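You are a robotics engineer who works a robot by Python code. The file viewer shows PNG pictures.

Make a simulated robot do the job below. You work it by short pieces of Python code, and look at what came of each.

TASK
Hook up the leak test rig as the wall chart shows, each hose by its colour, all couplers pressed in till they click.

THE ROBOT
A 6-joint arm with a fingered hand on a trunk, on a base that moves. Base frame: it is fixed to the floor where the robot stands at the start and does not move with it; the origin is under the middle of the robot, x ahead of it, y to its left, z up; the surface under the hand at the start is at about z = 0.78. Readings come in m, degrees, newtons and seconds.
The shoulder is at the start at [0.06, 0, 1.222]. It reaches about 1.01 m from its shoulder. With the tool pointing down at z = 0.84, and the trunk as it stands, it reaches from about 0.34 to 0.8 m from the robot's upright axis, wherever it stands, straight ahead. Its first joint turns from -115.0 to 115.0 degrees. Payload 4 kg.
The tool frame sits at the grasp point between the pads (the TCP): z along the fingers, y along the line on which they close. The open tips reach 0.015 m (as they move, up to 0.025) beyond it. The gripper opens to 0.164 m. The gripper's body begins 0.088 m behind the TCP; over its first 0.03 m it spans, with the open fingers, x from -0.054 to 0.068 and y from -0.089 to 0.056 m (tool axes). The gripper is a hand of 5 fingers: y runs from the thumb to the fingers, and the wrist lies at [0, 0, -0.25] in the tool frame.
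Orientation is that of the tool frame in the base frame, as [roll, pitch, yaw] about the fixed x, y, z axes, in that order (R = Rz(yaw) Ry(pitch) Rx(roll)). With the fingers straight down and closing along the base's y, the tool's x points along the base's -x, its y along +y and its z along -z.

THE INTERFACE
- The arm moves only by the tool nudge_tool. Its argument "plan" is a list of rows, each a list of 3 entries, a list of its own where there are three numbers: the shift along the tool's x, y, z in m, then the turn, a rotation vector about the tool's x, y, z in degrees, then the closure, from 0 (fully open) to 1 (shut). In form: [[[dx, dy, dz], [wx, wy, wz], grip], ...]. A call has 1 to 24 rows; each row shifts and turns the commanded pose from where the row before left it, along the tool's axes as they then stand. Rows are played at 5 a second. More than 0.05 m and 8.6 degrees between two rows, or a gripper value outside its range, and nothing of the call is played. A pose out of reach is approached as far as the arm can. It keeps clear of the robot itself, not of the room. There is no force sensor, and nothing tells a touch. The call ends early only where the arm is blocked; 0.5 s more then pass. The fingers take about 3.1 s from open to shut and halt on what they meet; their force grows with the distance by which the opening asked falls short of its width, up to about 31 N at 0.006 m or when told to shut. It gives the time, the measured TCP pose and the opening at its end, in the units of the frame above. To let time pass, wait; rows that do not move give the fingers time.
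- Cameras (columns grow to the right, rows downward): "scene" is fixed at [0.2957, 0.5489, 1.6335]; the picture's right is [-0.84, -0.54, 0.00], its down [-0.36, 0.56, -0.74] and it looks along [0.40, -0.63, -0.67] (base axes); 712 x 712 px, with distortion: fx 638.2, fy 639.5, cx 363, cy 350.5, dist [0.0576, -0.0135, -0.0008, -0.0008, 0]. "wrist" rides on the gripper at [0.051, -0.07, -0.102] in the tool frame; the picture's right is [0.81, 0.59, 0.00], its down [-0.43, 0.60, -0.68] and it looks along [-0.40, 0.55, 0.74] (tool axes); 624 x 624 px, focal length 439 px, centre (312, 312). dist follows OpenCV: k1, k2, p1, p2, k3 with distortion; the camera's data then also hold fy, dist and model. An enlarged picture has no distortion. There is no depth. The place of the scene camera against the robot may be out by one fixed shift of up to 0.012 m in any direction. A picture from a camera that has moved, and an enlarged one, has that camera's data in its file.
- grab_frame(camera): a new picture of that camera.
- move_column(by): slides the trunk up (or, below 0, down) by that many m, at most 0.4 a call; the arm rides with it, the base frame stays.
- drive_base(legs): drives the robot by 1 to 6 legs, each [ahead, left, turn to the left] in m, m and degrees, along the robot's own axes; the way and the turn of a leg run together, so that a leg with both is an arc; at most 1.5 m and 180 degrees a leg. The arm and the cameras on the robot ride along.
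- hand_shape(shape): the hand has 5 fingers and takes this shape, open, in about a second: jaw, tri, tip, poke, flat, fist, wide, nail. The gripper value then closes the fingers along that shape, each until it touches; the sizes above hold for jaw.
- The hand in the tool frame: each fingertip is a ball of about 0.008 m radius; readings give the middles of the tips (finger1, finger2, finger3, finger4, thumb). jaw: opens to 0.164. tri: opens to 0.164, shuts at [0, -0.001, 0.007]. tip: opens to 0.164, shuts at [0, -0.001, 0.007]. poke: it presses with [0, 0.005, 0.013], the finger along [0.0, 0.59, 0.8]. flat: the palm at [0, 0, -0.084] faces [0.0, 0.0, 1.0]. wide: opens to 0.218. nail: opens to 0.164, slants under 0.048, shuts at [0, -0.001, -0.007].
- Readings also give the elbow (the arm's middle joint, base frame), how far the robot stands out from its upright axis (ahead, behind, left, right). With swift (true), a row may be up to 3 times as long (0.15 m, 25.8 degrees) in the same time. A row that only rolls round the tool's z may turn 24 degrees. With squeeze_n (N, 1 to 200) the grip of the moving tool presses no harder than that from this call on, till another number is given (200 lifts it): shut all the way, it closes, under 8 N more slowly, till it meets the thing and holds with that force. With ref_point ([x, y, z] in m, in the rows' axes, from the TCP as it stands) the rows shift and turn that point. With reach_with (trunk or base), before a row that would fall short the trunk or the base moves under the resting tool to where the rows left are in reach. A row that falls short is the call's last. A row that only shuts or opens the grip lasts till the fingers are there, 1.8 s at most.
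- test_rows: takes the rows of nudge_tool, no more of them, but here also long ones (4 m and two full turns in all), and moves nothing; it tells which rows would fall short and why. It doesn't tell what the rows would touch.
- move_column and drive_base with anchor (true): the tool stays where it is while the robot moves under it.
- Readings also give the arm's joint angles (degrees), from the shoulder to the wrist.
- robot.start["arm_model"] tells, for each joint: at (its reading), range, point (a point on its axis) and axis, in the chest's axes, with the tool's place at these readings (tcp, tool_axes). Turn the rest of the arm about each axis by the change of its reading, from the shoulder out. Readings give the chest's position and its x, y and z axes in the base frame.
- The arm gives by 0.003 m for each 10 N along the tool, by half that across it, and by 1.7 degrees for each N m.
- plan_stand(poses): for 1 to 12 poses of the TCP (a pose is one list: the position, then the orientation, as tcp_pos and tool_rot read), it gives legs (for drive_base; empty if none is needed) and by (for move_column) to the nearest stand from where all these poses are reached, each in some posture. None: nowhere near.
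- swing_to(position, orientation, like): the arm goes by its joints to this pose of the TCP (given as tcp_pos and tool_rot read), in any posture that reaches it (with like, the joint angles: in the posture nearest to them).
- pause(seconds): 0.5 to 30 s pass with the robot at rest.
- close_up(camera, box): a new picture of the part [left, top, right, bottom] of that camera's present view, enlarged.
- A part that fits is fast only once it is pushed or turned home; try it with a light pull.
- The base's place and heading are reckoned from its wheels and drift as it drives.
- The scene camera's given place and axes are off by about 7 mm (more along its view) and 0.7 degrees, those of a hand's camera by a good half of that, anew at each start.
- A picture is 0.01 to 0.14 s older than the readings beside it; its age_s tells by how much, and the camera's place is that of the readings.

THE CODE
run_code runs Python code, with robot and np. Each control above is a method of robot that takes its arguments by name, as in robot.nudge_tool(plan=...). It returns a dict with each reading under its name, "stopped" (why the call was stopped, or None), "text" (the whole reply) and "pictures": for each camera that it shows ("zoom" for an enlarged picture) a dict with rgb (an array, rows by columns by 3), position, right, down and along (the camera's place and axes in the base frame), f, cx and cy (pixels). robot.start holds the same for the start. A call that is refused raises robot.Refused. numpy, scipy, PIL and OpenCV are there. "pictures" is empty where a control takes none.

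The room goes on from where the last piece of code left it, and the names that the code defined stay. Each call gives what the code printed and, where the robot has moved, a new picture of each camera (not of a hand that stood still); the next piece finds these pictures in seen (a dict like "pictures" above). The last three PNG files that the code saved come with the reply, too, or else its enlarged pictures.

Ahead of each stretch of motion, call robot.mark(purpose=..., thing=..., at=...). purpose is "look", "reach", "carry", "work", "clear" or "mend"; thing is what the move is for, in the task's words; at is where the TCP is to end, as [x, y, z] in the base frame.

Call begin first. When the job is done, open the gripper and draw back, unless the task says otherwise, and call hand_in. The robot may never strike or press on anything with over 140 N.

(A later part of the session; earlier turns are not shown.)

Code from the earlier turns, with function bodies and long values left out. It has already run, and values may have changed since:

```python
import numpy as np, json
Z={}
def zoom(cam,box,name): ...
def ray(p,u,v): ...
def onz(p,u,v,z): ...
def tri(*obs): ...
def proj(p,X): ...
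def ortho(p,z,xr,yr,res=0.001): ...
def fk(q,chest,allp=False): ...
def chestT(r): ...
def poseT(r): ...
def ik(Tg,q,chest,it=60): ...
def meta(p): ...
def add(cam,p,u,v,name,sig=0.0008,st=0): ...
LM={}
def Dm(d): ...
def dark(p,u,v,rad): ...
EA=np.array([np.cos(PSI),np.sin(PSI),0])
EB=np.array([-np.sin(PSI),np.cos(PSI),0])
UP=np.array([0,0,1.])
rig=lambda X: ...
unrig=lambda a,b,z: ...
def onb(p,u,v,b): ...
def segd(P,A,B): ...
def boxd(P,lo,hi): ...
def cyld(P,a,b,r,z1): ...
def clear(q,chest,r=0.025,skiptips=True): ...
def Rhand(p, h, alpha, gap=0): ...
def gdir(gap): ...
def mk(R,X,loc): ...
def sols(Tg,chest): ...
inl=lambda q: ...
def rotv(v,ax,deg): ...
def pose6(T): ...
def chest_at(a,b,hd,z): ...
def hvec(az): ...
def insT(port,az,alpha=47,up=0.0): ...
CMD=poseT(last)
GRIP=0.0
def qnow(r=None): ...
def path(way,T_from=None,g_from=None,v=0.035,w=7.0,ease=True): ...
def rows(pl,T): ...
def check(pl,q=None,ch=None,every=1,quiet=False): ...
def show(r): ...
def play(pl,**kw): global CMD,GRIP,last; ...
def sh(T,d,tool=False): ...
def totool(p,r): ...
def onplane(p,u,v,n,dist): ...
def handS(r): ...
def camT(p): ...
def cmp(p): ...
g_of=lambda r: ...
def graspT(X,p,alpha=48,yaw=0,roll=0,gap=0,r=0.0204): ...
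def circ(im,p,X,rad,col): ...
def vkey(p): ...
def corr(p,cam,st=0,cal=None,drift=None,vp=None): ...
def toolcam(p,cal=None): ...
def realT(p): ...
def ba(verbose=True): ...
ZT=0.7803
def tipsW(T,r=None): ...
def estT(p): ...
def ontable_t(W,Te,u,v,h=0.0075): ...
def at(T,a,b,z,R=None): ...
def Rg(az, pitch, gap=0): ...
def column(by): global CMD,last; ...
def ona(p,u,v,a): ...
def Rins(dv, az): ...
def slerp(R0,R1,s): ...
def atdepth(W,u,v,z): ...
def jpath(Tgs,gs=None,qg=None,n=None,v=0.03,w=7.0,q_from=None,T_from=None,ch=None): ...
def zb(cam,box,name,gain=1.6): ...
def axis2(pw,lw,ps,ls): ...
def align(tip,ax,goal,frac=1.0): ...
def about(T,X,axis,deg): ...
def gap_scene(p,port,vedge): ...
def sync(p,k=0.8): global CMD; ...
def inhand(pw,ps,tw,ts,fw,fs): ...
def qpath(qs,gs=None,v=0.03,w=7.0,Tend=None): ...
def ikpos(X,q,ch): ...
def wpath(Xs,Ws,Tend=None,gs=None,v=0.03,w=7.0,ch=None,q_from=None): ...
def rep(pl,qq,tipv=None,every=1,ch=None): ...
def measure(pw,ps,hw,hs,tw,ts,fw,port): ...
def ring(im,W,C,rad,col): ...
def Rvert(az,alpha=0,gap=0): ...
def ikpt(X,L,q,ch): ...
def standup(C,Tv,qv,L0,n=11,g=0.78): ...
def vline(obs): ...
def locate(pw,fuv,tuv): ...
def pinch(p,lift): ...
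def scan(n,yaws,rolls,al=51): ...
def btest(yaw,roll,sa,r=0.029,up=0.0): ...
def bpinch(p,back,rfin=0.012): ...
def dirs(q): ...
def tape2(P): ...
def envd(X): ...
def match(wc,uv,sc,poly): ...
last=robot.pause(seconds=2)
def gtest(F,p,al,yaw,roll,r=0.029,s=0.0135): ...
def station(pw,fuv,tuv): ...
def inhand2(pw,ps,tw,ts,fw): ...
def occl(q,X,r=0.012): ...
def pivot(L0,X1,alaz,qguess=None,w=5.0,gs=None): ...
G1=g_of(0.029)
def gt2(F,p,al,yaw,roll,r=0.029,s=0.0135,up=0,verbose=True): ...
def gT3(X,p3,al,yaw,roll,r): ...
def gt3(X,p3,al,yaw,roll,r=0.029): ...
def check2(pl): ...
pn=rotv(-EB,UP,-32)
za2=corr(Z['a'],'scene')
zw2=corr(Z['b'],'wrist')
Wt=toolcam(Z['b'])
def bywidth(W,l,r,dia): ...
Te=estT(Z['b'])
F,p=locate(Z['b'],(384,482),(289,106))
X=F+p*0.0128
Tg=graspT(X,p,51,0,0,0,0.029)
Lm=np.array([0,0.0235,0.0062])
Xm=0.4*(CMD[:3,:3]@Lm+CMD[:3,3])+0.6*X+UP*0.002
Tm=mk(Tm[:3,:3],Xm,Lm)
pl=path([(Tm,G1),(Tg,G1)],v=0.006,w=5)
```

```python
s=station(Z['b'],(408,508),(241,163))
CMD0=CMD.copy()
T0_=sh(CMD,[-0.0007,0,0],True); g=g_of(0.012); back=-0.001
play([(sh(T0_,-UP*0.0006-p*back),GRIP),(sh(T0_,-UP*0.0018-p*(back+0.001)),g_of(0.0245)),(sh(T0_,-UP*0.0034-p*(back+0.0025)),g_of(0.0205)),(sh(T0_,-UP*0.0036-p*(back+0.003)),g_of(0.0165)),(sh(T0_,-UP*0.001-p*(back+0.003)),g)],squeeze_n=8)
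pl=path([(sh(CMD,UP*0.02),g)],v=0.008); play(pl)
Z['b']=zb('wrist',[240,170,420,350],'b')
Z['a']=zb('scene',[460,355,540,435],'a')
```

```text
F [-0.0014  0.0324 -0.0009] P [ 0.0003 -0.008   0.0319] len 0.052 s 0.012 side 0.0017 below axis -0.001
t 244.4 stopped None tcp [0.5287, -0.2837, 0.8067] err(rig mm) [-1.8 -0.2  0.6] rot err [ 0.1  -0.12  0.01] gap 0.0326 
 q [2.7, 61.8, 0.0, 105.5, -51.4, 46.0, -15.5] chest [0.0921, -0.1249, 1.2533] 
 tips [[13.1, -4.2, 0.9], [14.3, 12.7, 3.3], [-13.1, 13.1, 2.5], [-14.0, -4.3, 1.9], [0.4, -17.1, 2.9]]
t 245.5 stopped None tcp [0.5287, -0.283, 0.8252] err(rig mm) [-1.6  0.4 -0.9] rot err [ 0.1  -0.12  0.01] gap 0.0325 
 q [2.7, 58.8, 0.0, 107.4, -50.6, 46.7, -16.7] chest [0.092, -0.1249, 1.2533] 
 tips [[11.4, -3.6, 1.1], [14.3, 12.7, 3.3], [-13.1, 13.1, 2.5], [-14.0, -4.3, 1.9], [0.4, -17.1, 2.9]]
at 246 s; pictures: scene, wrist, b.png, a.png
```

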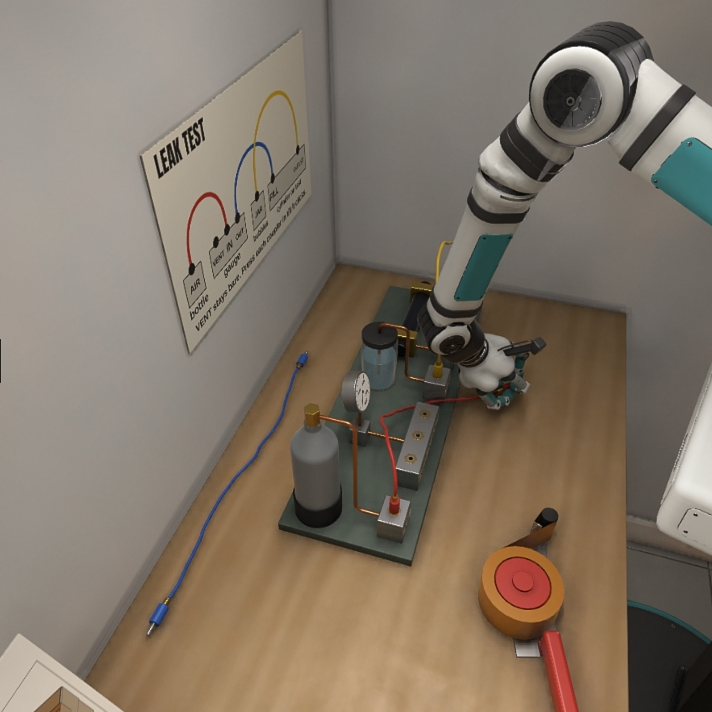

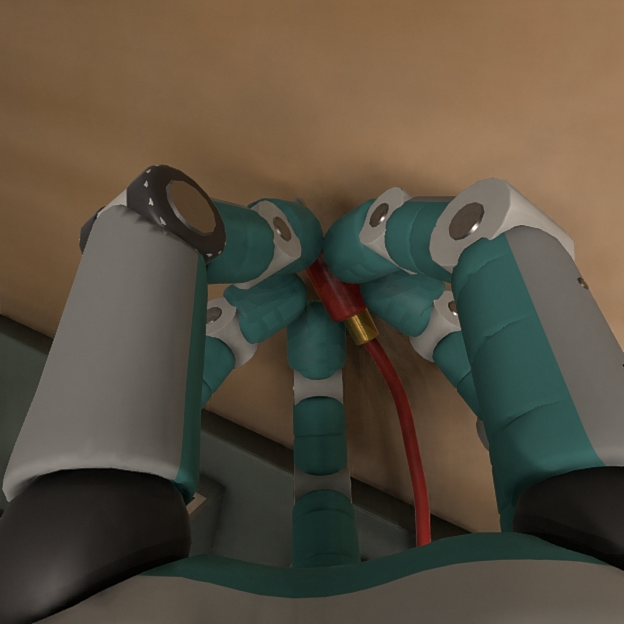

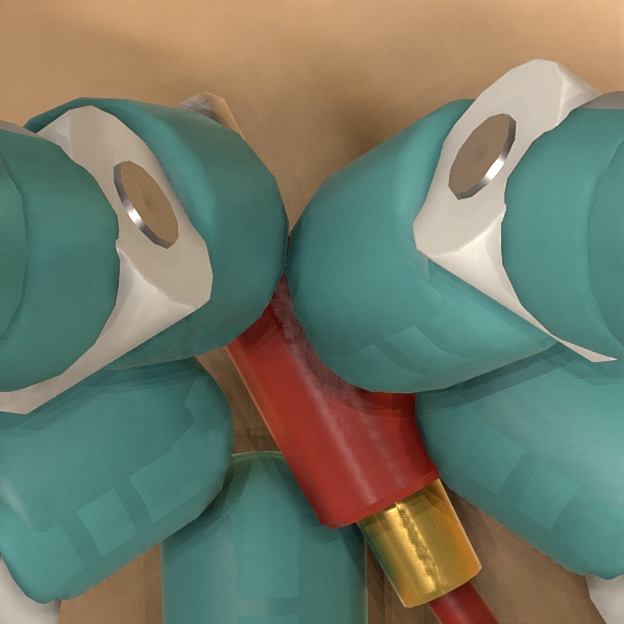

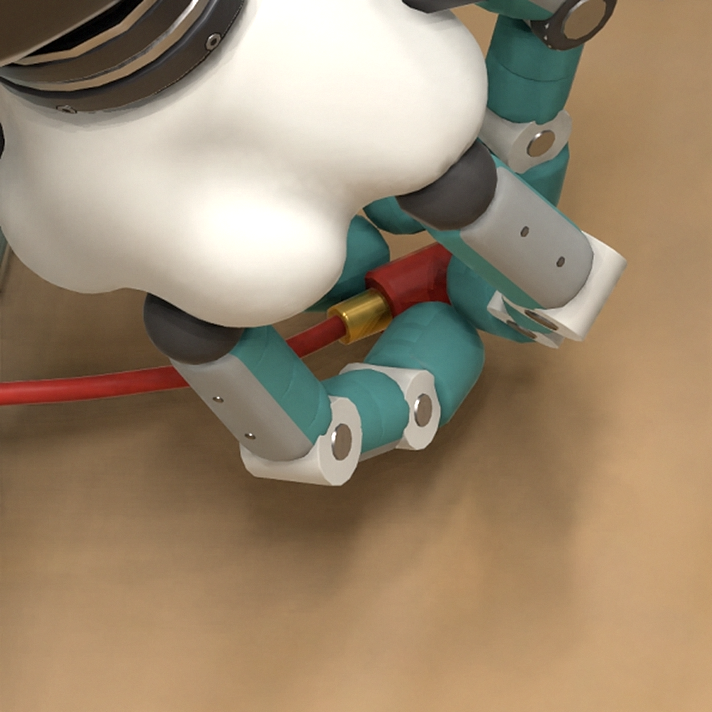

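```python
robot.mark(purpose='carry',thing='second red hose coupler to IN',at=np.round(LM['IN']+UP*0.04,3).tolist())
play([(sh(CMD,UP*d),GRIP) for d in (0.002,0.005,0.008,0.01)],squeeze_n=12)
Z['b']=zb('wrist',[240,170,420,350],'b')
Z['a']=zb('scene',[460,350,540,430],'a')
```

```text
t 247.7 stopped None tcp [0.5308, -0.2828, 0.8358] err(rig mm) [ 0.4  0.1 -0.3] rot err [ 0.1  -0.12  0.01] gap 0.0292 
 q [2.6, 57.4, 0.0, 108.1, -50.0, 47.2, -17.4] chest [0.092, -0.1249, 1.2533] 
 tips [[8.8, -2.6, 0.1], [12.3, 10.4, 3.1], [-13.4, 9.6, 2.9], [-10.0, -2.6, -0.1], [0.1, -13.0, 2.3]]
at 249 s; pictures: scene, wrist, b.png, a.png
```

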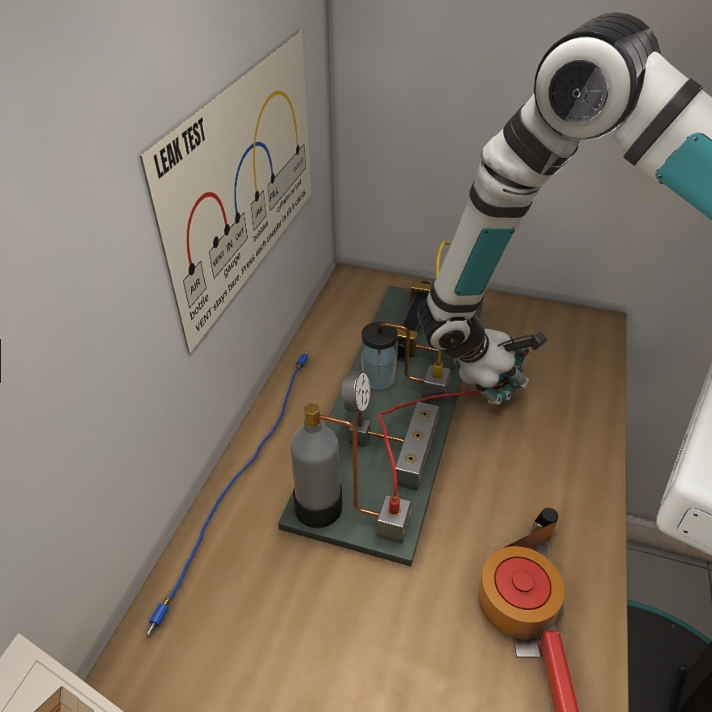

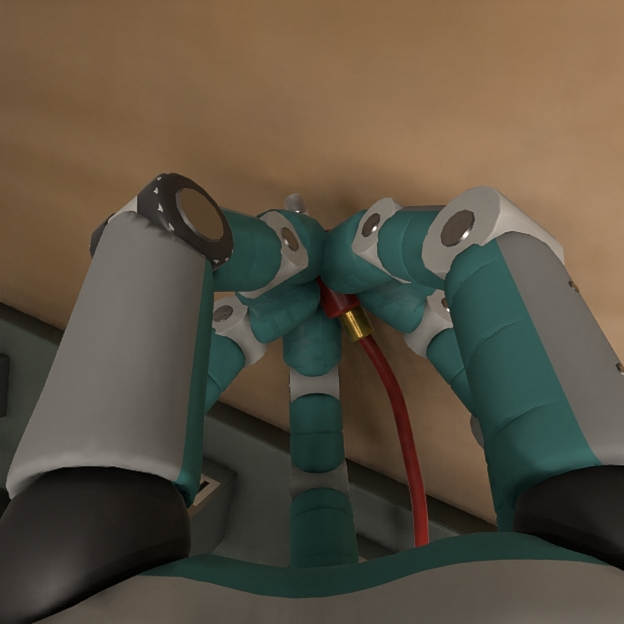

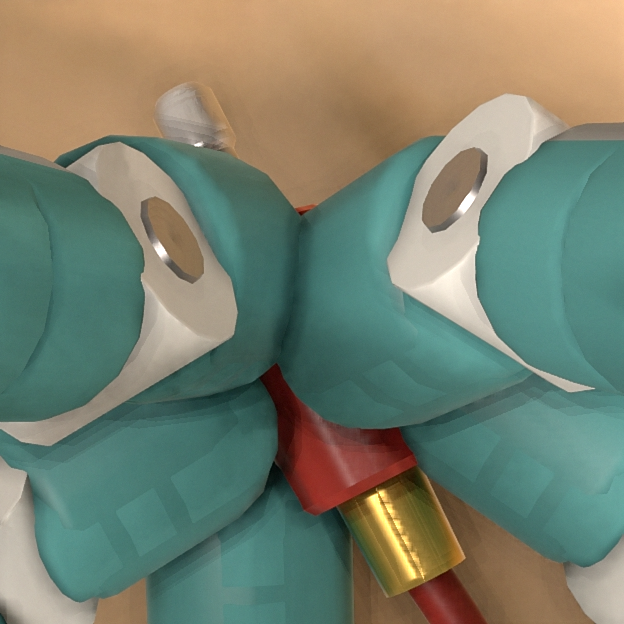

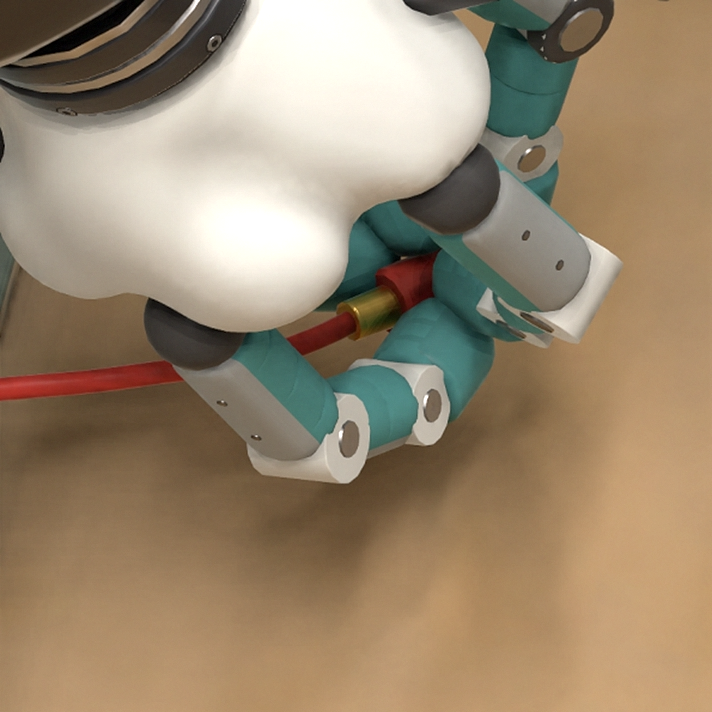

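```python
def inhand3(pw,ps,fw,fs,tw):
    wc=corr(pw,'wrist'); sc=corr(ps,'scene'); f,e1=tri((wc,*fw),(sc,*fs))
    Ti=np.linalg.inv(realT(pw)); print('ferrule by both',np.round(Ti[:3,:3]@f+Ti[:3,3],4),e1)
    W=toolcam(pw)
    for x in (-0.002,-0.001,0):
        a_=onplane(W,*tw,np.array([1.,0,0]),x); b_=onplane(W,*fw,np.array([1.,0,0]),x); print(x,np.round(a_,4),np.round(b_,4),round(np.linalg.norm(a_-b_),4),np.degrees(np.arctan2(b_[1]-a_[1],a_[2]-b_[2])).round(1))
inhand3(Z['b'],Z['a'],(427,571),(347,320),(183,98))
Ph=np.array([-0.0008,-0.0183,0.0265]); dh=np.array([0,-np.sin(np.radians(52.5)),np.cos(np.radians(52.5))]); ch=chestT(last)
for az in (-40,-30,-20):
    T=mk(Rins(dh,az),LM['IN']+UP*0.02,Ph); q=[q for q in sols(T,ch) if q[4]<0][0]
    T2=mk(Rins(dh,az),LM['IN']-UP*0.009,Ph); q2=[q for q in sols(T2,ch) if q[4]<0][0]
    print(az,np.round(q),occl(q,LM['IN']),occl(q,LM['IN']+UP*0.02),clear(q2,ch,0.012))
```

```text
ferrule by both [-0.0007  0.0212 -0.0052] [0.0002, 0.0002]
-0.002 [-0.002  -0.0166  0.0319] [-0.002   0.0241 -0.0018] 0.0529 50.3
-0.001 [-0.001  -0.0177  0.0291] [-0.001   0.0222 -0.004 ] 0.0518 50.3
0 [ 0.     -0.0188  0.0262] [ 0.      0.0202 -0.0061] 0.0507 50.3
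-40 [ 20.  50. 127. -78. -52.   3.] (0.018, 0) (0.0077, 0) (0.04, 'blocks', 'palm')
-30 [ 18.  50. 132. -62. -53.  -2.] (0.0161, 0) (0.0057, 0) (0.041, 'board', 'f')
-20 [ 14.  50. 137. -47. -57.  -6.] (0.0142, 0) (0.0036, 0) (0.041, 'board', 'f')
at 249 s; pictures: none, as the robot has not moved
```

```python
Ph=np.array([-0.0007,-0.018,0.0283]); al=50.3; dh=np.array([0,-np.sin(np.radians(al)),np.cos(np.radians(al))])
Tpre=mk(Rins(dh,-28),LM['IN']+UP*0.022,Ph); qpre=[q for q in sols(Tpre,ch) if q[4]<0][0]; print(qpre.round(),rig(Tpre[:3,3]))
Xs=[unrig(0.44,-0.40,0.885),unrig(0.475,-0.355,0.955),unrig(0.51,-0.295,0.975),unrig(0.54,-0.25,0.94),Tpre[:3,3]]
Ws=[(-52,40,-17),(-57,14,-13),(-58,-18,-8),(qpre[3],qpre[4]+7,qpre[5]),qpre[3:]]
pl,qq=wpath(Xs,Ws,Tend=Tpre,v=0.02,w=5)
print(len(pl)); ok,wst=rep(pl,qq,Ph,every=2)
for (T,g) in pl[::3]+pl[-1:]: print(np.round(rig(T[:3,2]),2),np.round(rig(T[:3,:3]@(-dh)),2), np.round(rig(T[:3,3]),3))
print(ok,wst)
if ok and wst>0.015:
    play(pl)
    Z['b']=zb('wrist',[230,110,370,250],'b',1.3)
    Z['a']=zb('scene',[385,395,455,465],'a',1.3)
```

```text
[ 16.  48. 134. -59. -51.  -2.] [ 0.5467 -0.2399  0.8969]
23
0 [ 0.432 -0.416  0.845] [ 0.41  -0.439  0.834] [  2  55 110 -50  46 -18]  (0.026, 'yellow', 'palm')
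2 [ 0.439 -0.402  0.881] [ 0.42  -0.425  0.867] [  2  46 118 -52  41 -17]  (0.041, 'yellow', 'palm')
4 [ 0.45  -0.386  0.914] [ 0.434 -0.41   0.896] [  2  37 125 -54  33 -16]  (0.044, 'yellow', 'f')
6 [ 0.462 -0.371  0.938] [ 0.45  -0.394  0.917] [  3  29 131 -56  24 -15]  (0.056, 'yellow', 'f')
8 [ 0.475 -0.355  0.955] [ 0.466 -0.376  0.93 ] [  5  24 136 -57  14 -13]  (0.067, 'yellow', 'f')
10 [ 0.486 -0.337  0.965] [ 0.482 -0.355  0.937] [  7  21 139 -57   4 -12]  (0.071, 'yellow', 'f')
12 [ 0.497 -0.317  0.972] [ 0.496 -0.332  0.942] [  9  20 142 -58  -6 -10]  (0.074, 'yellow', 'f')
14 [ 0.509 -0.297  0.975] [ 0.511 -0.308  0.944] [ 11  21 143 -58 -17  -8]  (0.075, 'yellow', 'f')
16 [ 0.521 -0.278  0.969] [ 0.526 -0.285  0.937] [ 13  25 143 -58 -28  -6]  (0.074, 'yellow', 'f')
18 [ 0.533 -0.26   0.955] [ 0.54  -0.262  0.922] [ 15  31 141 -59 -38  -3]  (0.072, 'yellow', 'f')
20 [ 0.544 -0.245  0.926] [ 0.553 -0.242  0.894] [ 16  41 137 -59 -48  -2]  (0.07, 'yellow', 'f')
22 [ 0.547 -0.24   0.897] [ 0.556 -0.236  0.865] [ 16  48 134 -59 -51  -2]  (0.069, 'yellow', 'f')
[-0.43 -0.44 -0.79] [0.71 0.71 0.03] [ 0.432 -0.416  0.845]
[-0.26 -0.42 -0.87] [0.63 0.75 0.18] [ 0.444 -0.394  0.898]
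[-0.02 -0.34 -0.94] [0.53 0.76 0.39] [ 0.462 -0.371  0.938]
[ 0.19 -0.22 -0.96] [0.41 0.7  0.59] [ 0.481 -0.346  0.96 ]
[ 0.38 -0.07 -0.92] [0.28 0.58 0.76] [ 0.497 -0.317  0.972]
[ 0.53  0.08 -0.84] [0.15 0.42 0.89] [ 0.515 -0.287  0.974]
[ 0.63  0.24 -0.74] [0.06 0.2  0.98] [ 0.533 -0.26   0.955]
[ 0.68  0.35 -0.64] [-0.    0.01  1.  ] [ 0.546 -0.241  0.907]
[ 0.68  0.36 -0.64] [-0. -0.  1.] [ 0.547 -0.24   0.897]
True 0.026
t 255.8 stopped None tcp [0.5921, -0.0792, 0.8967] err(rig mm) [ 0.1 -0.7 -0.2] rot err [ 0.3  -0.25  0.21] gap 0.029 
 q [16.1, 47.9, 0.0, 133.9, -58.5, -51.1, -2.0] chest [0.0916, -0.1252, 1.2533] 
 tips [[8.8, -2.6, 0.1], [13.3, 10.0, 1.5], [-13.4, 9.6, 2.9], [-10.0, -2.6, -0.1], [0.1, -13.0, 2.3]]
at 257 s; pictures: scene, wrist, b.png, a.png
```

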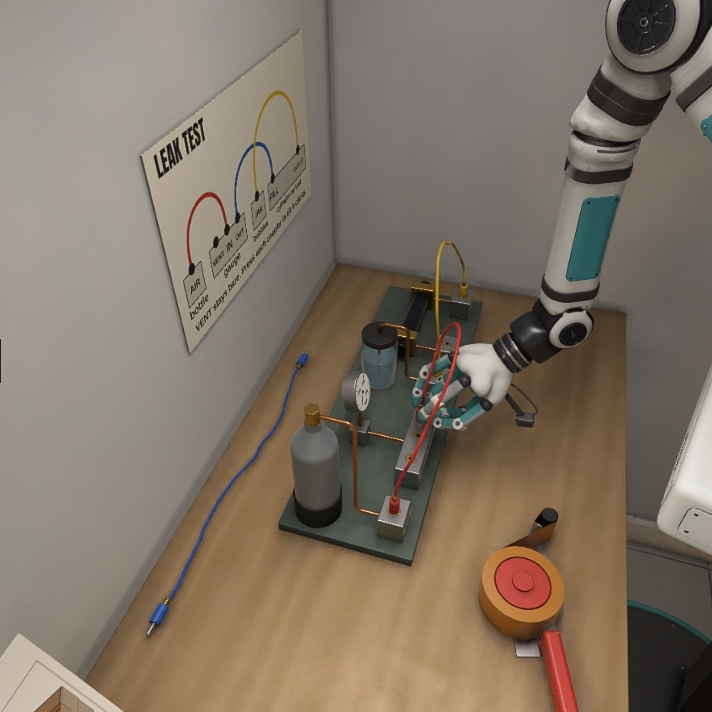

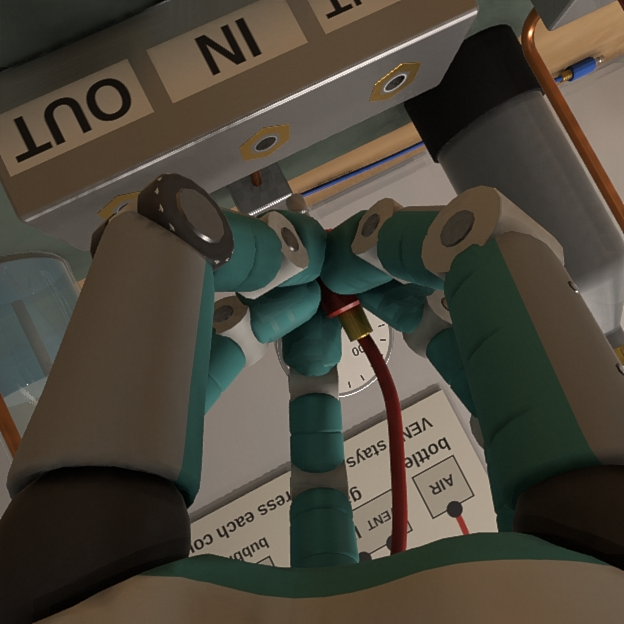

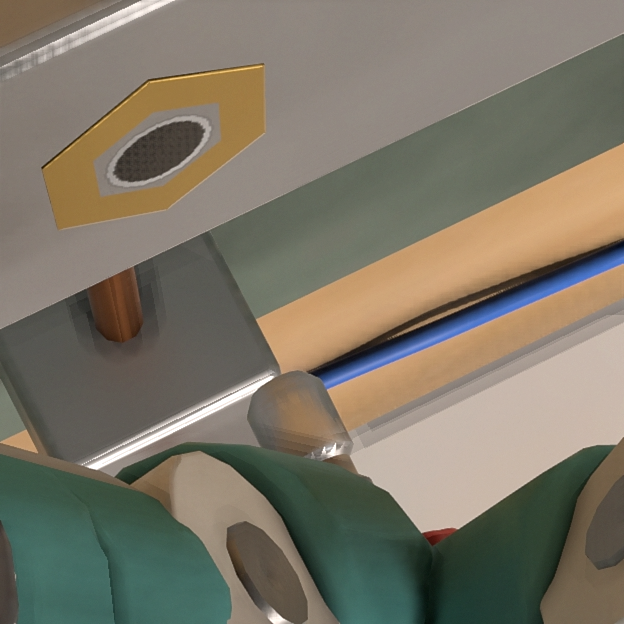

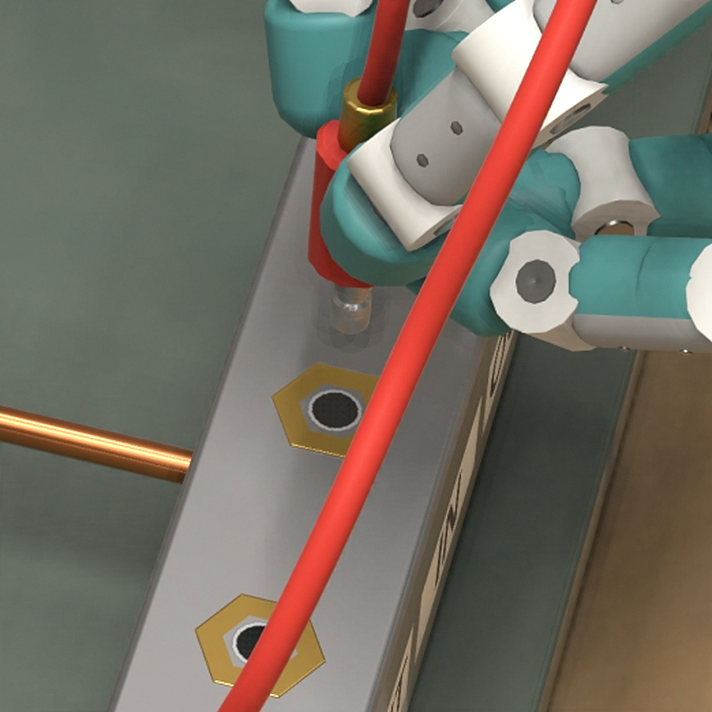

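```python
hole,tip,tt=measure(Z['b'],Z['a'],(160,151),(335,410),(281,387),(349,324),None,'IN')
Z['c']=zb('wrist',[240,170,420,350],'c')
```

```text
hole [ 0.5558 -0.2359  0.8424] [0.0001, 0.0001] LM [ 0.5561 -0.2357  0.843 ] tip [ 0.5549 -0.236   0.8633] [0.0001, 0.0001] diff mm [-0.94   -0.1794 20.8299]
tip in tool [-0.0003 -0.0185  0.0278]
at 259 s; pictures: c.png
```

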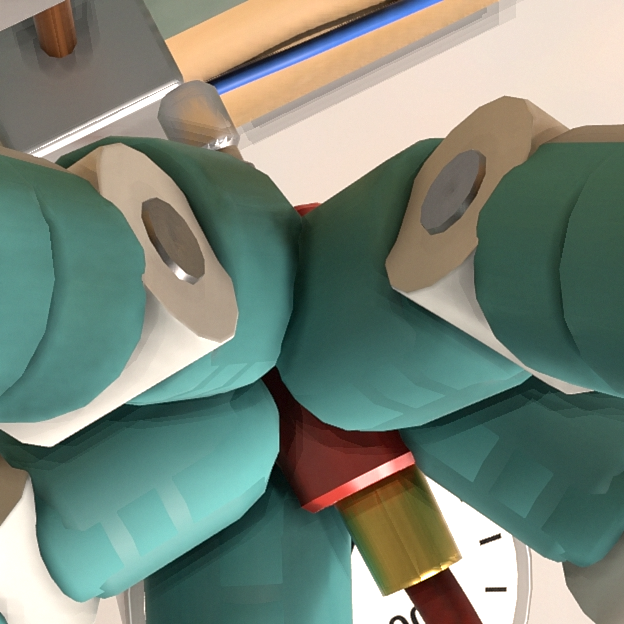

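```python
fe,e=tri((corr(Z['c'],'wrist'),424,571),(corr(Z['a'],'scene'),370,94)); ax=(tip-fe)/np.linalg.norm(tip-fe); print(rig(ax),e,np.linalg.norm(tip-fe))
robot.mark(purpose='work',thing='red coupler into IN',at=np.round(LM['IN']+UP*0.022,3).tolist())
T1=align(tip,ax,hole+UP*0.002,frac=0.7)
pl=path([(T1,GRIP)],v=0.008)+[(sh(T1,-UP*d),GRIP) for d in (0.002,0.005,0.008)]
play(pl)
Z['b']=zb('wrist',[240,170,420,350],'b')
Z['a']=zb('scene',[385,395,455,465],'a',1.3)
cmp(Z['b'])
```

```text
[-0.0039  0.0132 -0.9999] [0.0004, 0.0004] 0.0517025645954509
t 260.3 stopped None tcp [0.5934, -0.0795, 0.8704] err(rig mm) [ 0.4 -1.8  0.3] rot err [ 0.09 -0.06 -0.02] gap 0.029 
 q [15.8, 52.7, 0.0, 131.4, -56.4, -52.3, -5.1] chest [0.0929, -0.1263, 1.2553] 
 tips [[8.8, -2.6, 0.1], [13.6, 10.0, 2.7], [-13.4, 9.6, 2.9], [-10.0, -2.6, -0.1], [0.1, -13.0, 2.3]]
cam-derived err (rig mm) [ 0.4 -0.6  0.2] [ 0.01 -0.12  0.08]  fk err [ 0.2 -1.9  2. ]
at 261 s; pictures: scene, wrist, b.png, a.png
```

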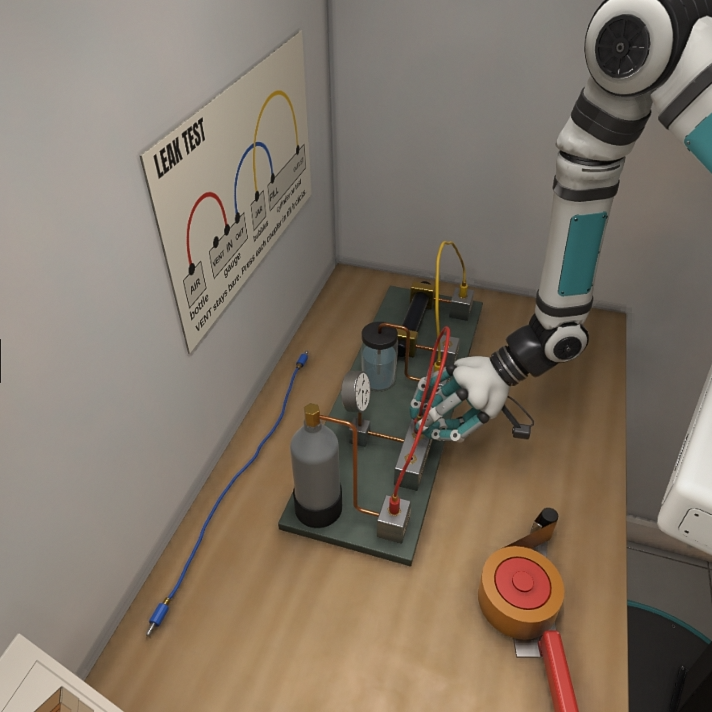

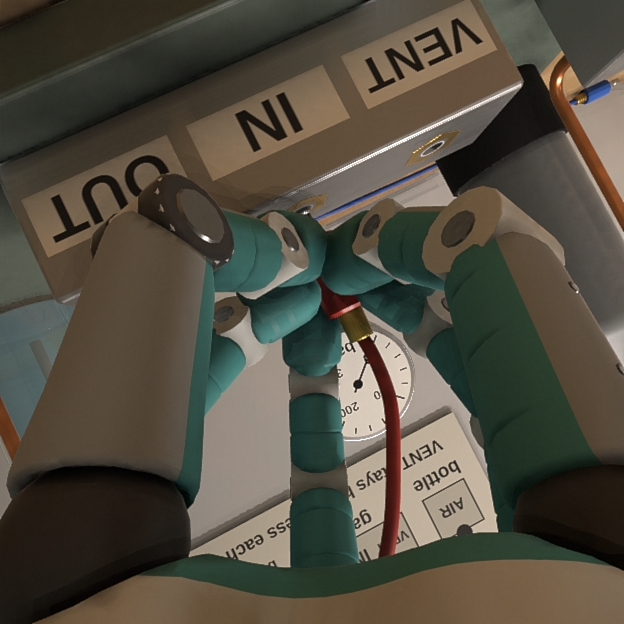

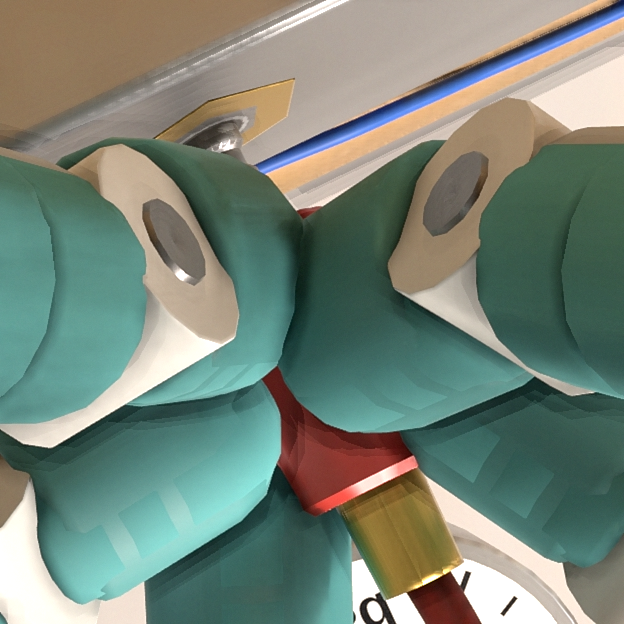

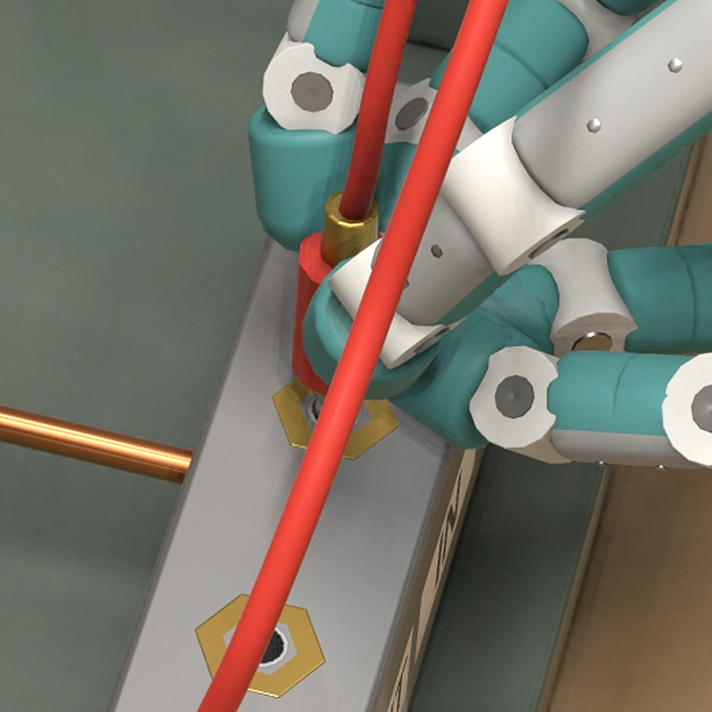

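```python
ch=chestT(last); Te=estT(Z['b'])
tp=np.array(last['fingertips']); L0=(tp[1]+tp[2])/2; print('L0',L0,'world',rig(Te[:3,:3]@L0+Te[:3,3]),'cmd',rig(CMD[:3,:3]@L0+CMD[:3,3]),'LM',rig(LM['IN']))
Xp=CMD[:3,:3]@L0+CMD[:3,3]
def singdir(Xp,L0):
    best=[]
    for al in np.arange(6,30,1.0):
        for az in range(-30,61,2):
            T=mk(Rvert(az,al),Xp,L0); Wp=T[:3,3]-0.25*T[:3,2]
            q=ikpt(Wp,np.array([0,0,-0.25]),[qnow()[0],40,122,0,0,0],ch); _,pts,axs=fk(q,ch,True); best.append((np.degrees(np.arccos(min(1,axs[3]@T[:3,2]))),al,az))
    best.sort(); return best[:3]
print(singdir(Xp,L0))
```

```text
L0 [0.0001 0.0098 0.0028] world [ 0.5552 -0.2365  0.8763] cmd [ 0.5549 -0.2353  0.8758] LM [ 0.5561 -0.2357  0.843 ]
[(np.float64(0.3583252807050178), np.float64(13.0), 10), (np.float64(0.37204611276886224), np.float64(13.0), 8), (np.float64(0.8316191365442535), np.float64(13.0), 12)]
at 261 s; pictures: none, as the robot has not moved
```

```python
play([(sh(CMD,-UP*0.0015),GRIP),(sh(CMD,-UP*0.003),GRIP)])
Xp=CMD[:3,:3]@L0+CMD[:3,3]
X1=Xp+EA*0.0003+EB*0.0003-UP*0.0015
pl,qq=pivot(L0,X1,[(41,-19),(31,-5),(22,6),(5,8)],{3:(-3,10,-10)})
ok,wst=rep(pl,qq,L0)
print([round(float(np.degrees(np.arcsin(T[2,0]))),1) for T,g in pl])
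Z['b']=zb('wrist',[240,170,420,350],'b')
```

```text
t 264.0 stopped None tcp [0.5924, -0.0784, 0.8671] err(rig mm) [-0.2 -0.5  0. ] rot err [ 0.09 -0.06 -0.02] gap 0.029 
 q [15.7, 53.3, 0.0, 131.0, -56.3, -52.4, -5.3] chest [0.0928, -0.1262, 1.2552] 
 tips [[8.8, -2.6, 0.1], [13.6, 10.0, 2.7], [-13.4, 9.6, 2.9], [-10.0, -2.6, -0.1], [0.1, -13.0, 2.3]]
[[-56.0, -53.0, -6.0], [-41.0, -43.0, -3.0], [-21.0, -30.0, 1.0], [-6.0, -15.0, 2.0], [0.0, 12.0, -2.0]]
0 [ 0.547 -0.239  0.867] [ 0.555 -0.235  0.873] [ 14  53 132 -53 -51  -5]  (0.046, 'board', 'f')
1 [ 0.547 -0.239  0.868] [ 0.555 -0.235  0.873] [ 12  50 133 -48 -47  -4]  (0.048, 'board', 'f')
2 [ 0.546 -0.238  0.868] [ 0.555 -0.235  0.873] [  9  48 134 -43 -44  -3]  (0.049, 'board', 'f')
3 [ 0.546 -0.238  0.868] [ 0.555 -0.235  0.872] [  6  47 135 -37 -40  -2]  (0.049, 'board', 'f')
4 [ 0.546 -0.237  0.869] [ 0.555 -0.235  0.872] [  4  45 136 -31 -37  -1]  (0.05, 'board', 'f')
5 [ 0.545 -0.237  0.869] [ 0.555 -0.235  0.872] [  1  44 136 -26 -33   0]  (0.051, 'board', 'f')
6 [ 0.545 -0.236  0.869] [ 0.555 -0.235  0.872] [ -1  43 136 -20 -29   1]  (0.051, 'board', 'f')
7 [ 0.545 -0.235  0.87 ] [ 0.555 -0.235  0.872] [ -3  42 135 -14 -25   1]  (0.052, 'board', 'f')
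8 [ 0.545 -0.235  0.87 ] [ 0.555 -0.235  0.872] [ -5  41 134  -9 -20   2]  (0.053, 'board', 'f')
9 [ 0.545 -0.234  0.871] [ 0.555 -0.235  0.872] [ -6  40 132  -5 -14   2]  (0.054, 'board', 'f')
10 [ 0.545 -0.234  0.871] [ 0.555 -0.235  0.872] [ -7  40 130  -3  -8   1]  (0.055, 'board', 'f')
11 [ 0.545 -0.234  0.872] [ 0.555 -0.235  0.871] [ -7  40 127  -1   0   1]  (0.053, 'gauge', 'f')
12 [ 0.545 -0.234  0.873] [ 0.555 -0.235  0.871] [ -7  40 124   0   8  -1]  (0.049, 'gauge', 'f')
13 [ 0.545 -0.234  0.873] [ 0.555 -0.235  0.871] [ -7  41 122   0  12  -2]  (0.047, 'gauge', 'f')
[-0.3, -0.1, -0.0, 0.0, 0.1, 0.1, -0.0, -0.1, -0.1, -0.0, -0.1, -0.1, -0.0, -0.0]
at 264 s; pictures: scene, wrist, b.png
```

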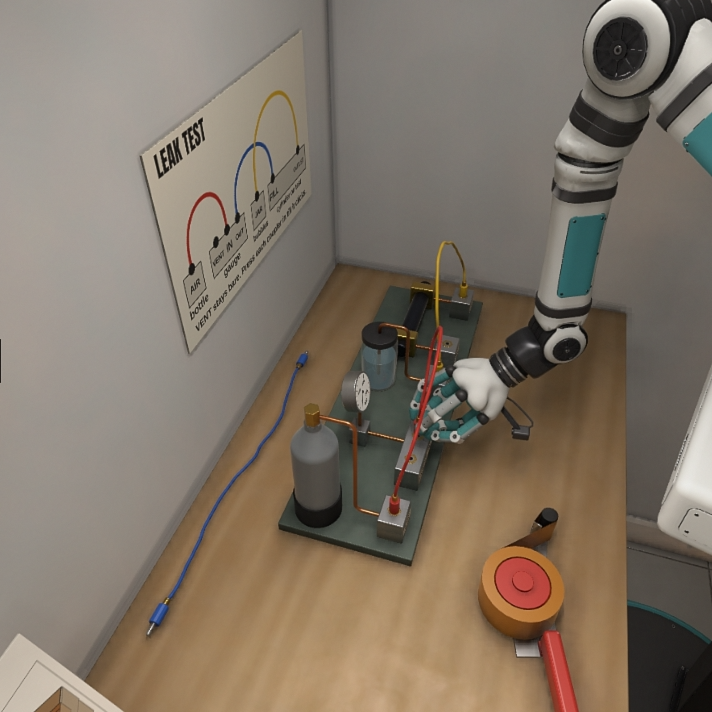

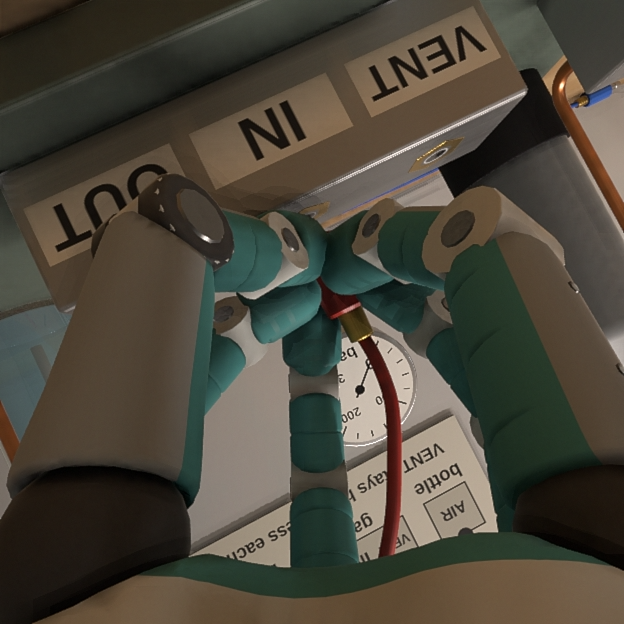

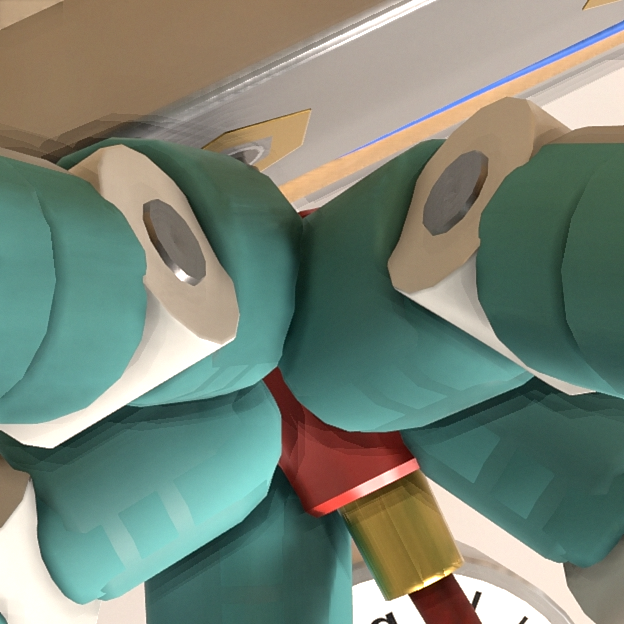

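```python
play(pl)
Z['c']=zb('wrist',[200,130,440,370],'c')
Z['a']=zb('scene',[380,380,470,470],'a',1.3)
cmp(Z['c'])
```

```text
t 269.6 stopped None tcp [0.5888, -0.0731, 0.8723] err(rig mm) [ 0.1 -0.1 -0.9] rot err [ 0.2  -0.    0.03] gap 0.0198 
 q [-6.6, 40.7, 0.0, 121.7, 0.1, 12.6, -1.5] chest [0.0916, -0.1247, 1.2545] 
 tips [[6.4, -2.3, 1.0], [12.1, 9.7, 4.7], [-11.9, 8.5, 4.4], [-7.2, -1.7, 0.6], [0.8, -11.1, 3.0]]
cam-derived err (rig mm) [ 0.3 -0.7 -1.2] [ 0.05 -0.14  0.12]  fk err [-1.  -0.5  0.8]
at 271 s; pictures: scene, wrist, c.png, a.png
```

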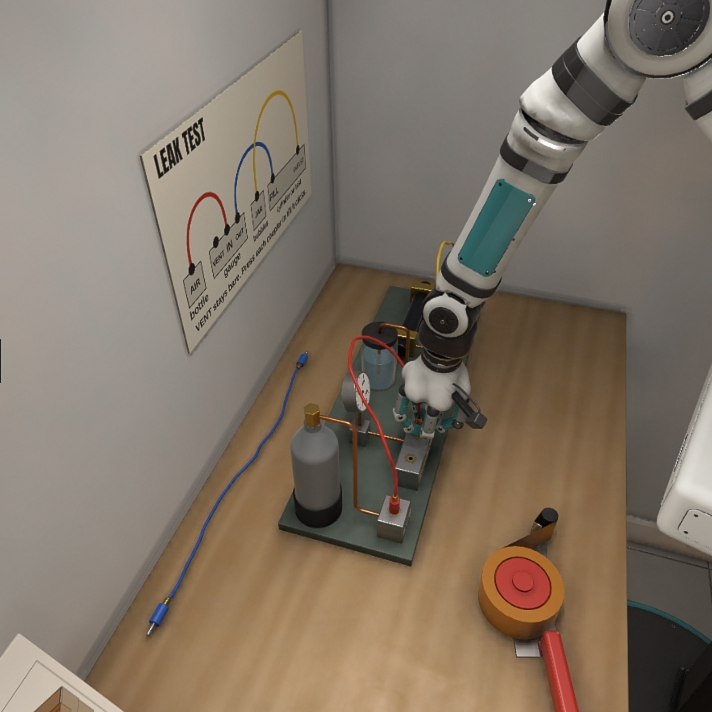

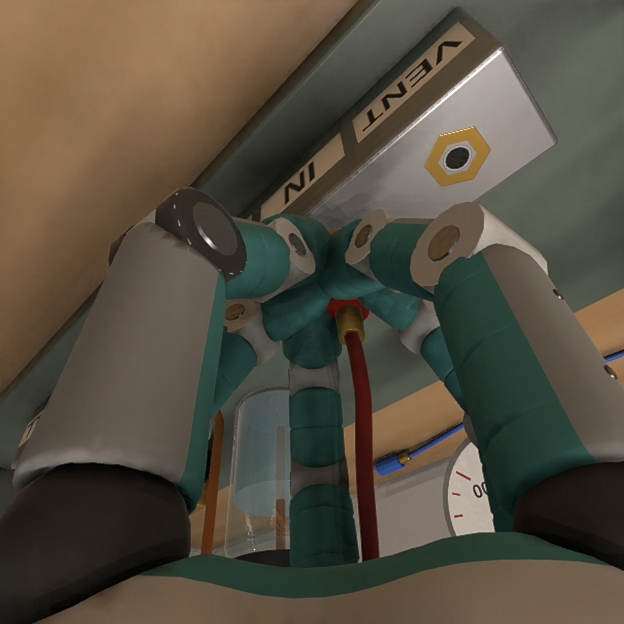

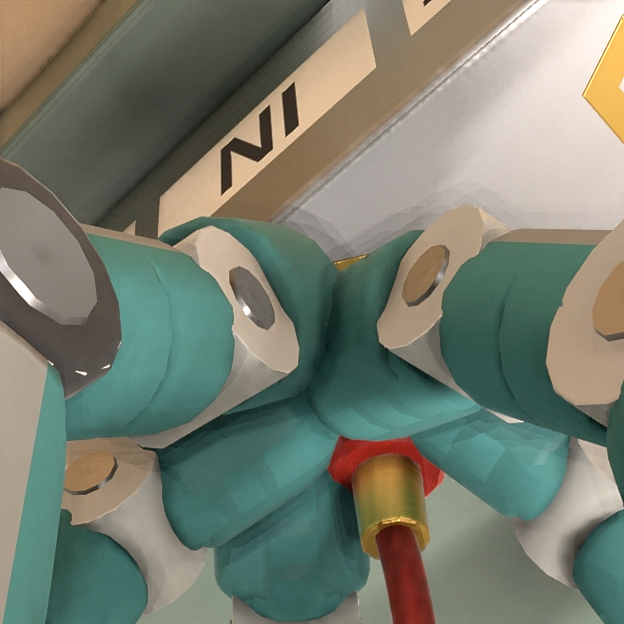

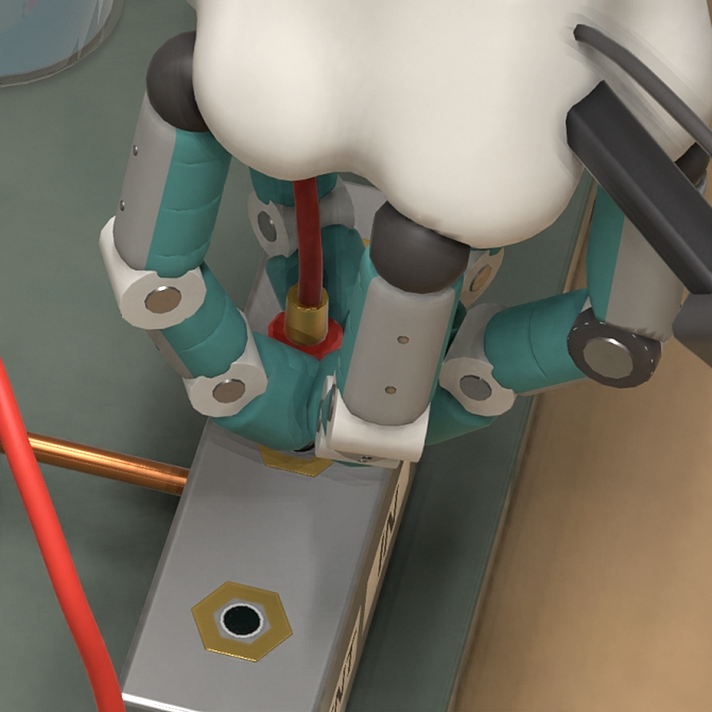

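```python
za=corr(Z['a'],'scene'); zw=corr(Z['c'],'wrist')
P1,e=tri((za,307,300),(zw,396,537)); P2,e2=tri((za,305,335),(zw,386,470)); print(e,e2,rig(P1-LM['IN'])*1000,rig(P2-LM['IN'])*1000)
def recentre(port,hsh,al=None):
    Rv=CMD[:3,:3].copy() if al is None else al; G1=g_of(0.029)
    Tv=mk(Rv,LM[port]+UP*(hsh+0.0105)+EA*0.0008,np.array([0,0,0.0065])); print(rig(Tv[:3,3]))
    yb=CMD[:3,1].copy(); yb[2]=0; yb/=np.linalg.norm(yb)
    Tb=sh(CMD,-yb*0.002)
    Tmid=Tv.copy(); Tmid[:3,3]=(Tv[:3,3]*0.8+Tb[:3,3]*0.2); Tmid[2,3]=Tb[2,3]*0.6+Tv[2,3]*0.4
    return [(sh(CMD,-yb*0.001),g_of(0.017)),(Tb,g_of(0.023)),(Tb,G1)]+path([(Tmid,G1),(Tv,G1)],T_from=Tb,g_from=G1,v=0.008)
hsh=(P1[2]-LM['IN'][2])-0.0105
pl=recentre('IN',hsh); q,w_=check(pl,every=4)
play(pl)
Z['c']=zb('wrist',[200,130,440,370],'c')
Z['a']=zb('scene',[380,380,470,470],'a',1.3)
cmp(Z['c'])
```

```text
[0.0006, 0.0006] [0.0005, 0.0005] [ 0.8796  0.1701 42.6018] [ 0.6733  0.1723 32.0075]
[ 0.5563 -0.2356  0.892 ]
0 [ 0.544 -0.234  0.873] [ -7  41 122   1  12  -2]   (0.047, 'gauge', 'f')
4 [ 0.552 -0.235  0.878] [ -7  41 121   1  14  -2]   (0.037, 'gauge', 'f')
7 [ 0.556 -0.236  0.892] [ -7  39 120   1  16  -2]   (0.032, 'gauge', 'f')
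t 274.8 stopped None tcp [0.6008, -0.0714, 0.8908] err(rig mm) [ 1.   0.1 -1.2] rot err [ 0.1  -0.01  0.13] gap 0.0417 
 q [-6.7, 38.9, 0.0, 120.3, 0.1, 15.7, -1.4] chest [0.0916, -0.1248, 1.2545] 
 tips [[27.1, -9.0, 7.2], [17.4, 24.7, 7.0], [-16.9, 23.8, 7.1], [-27.6, -8.4, 6.3], [0.7, -28.8, 6.9]]
cam-derived err (rig mm) [ 0.9  0.8 -2. ] [-0.06 -0.13  0.03]  fk err [ 1.2 -0.1 -0.5]
at 275 s; pictures: scene, wrist, c.png, a.png
```

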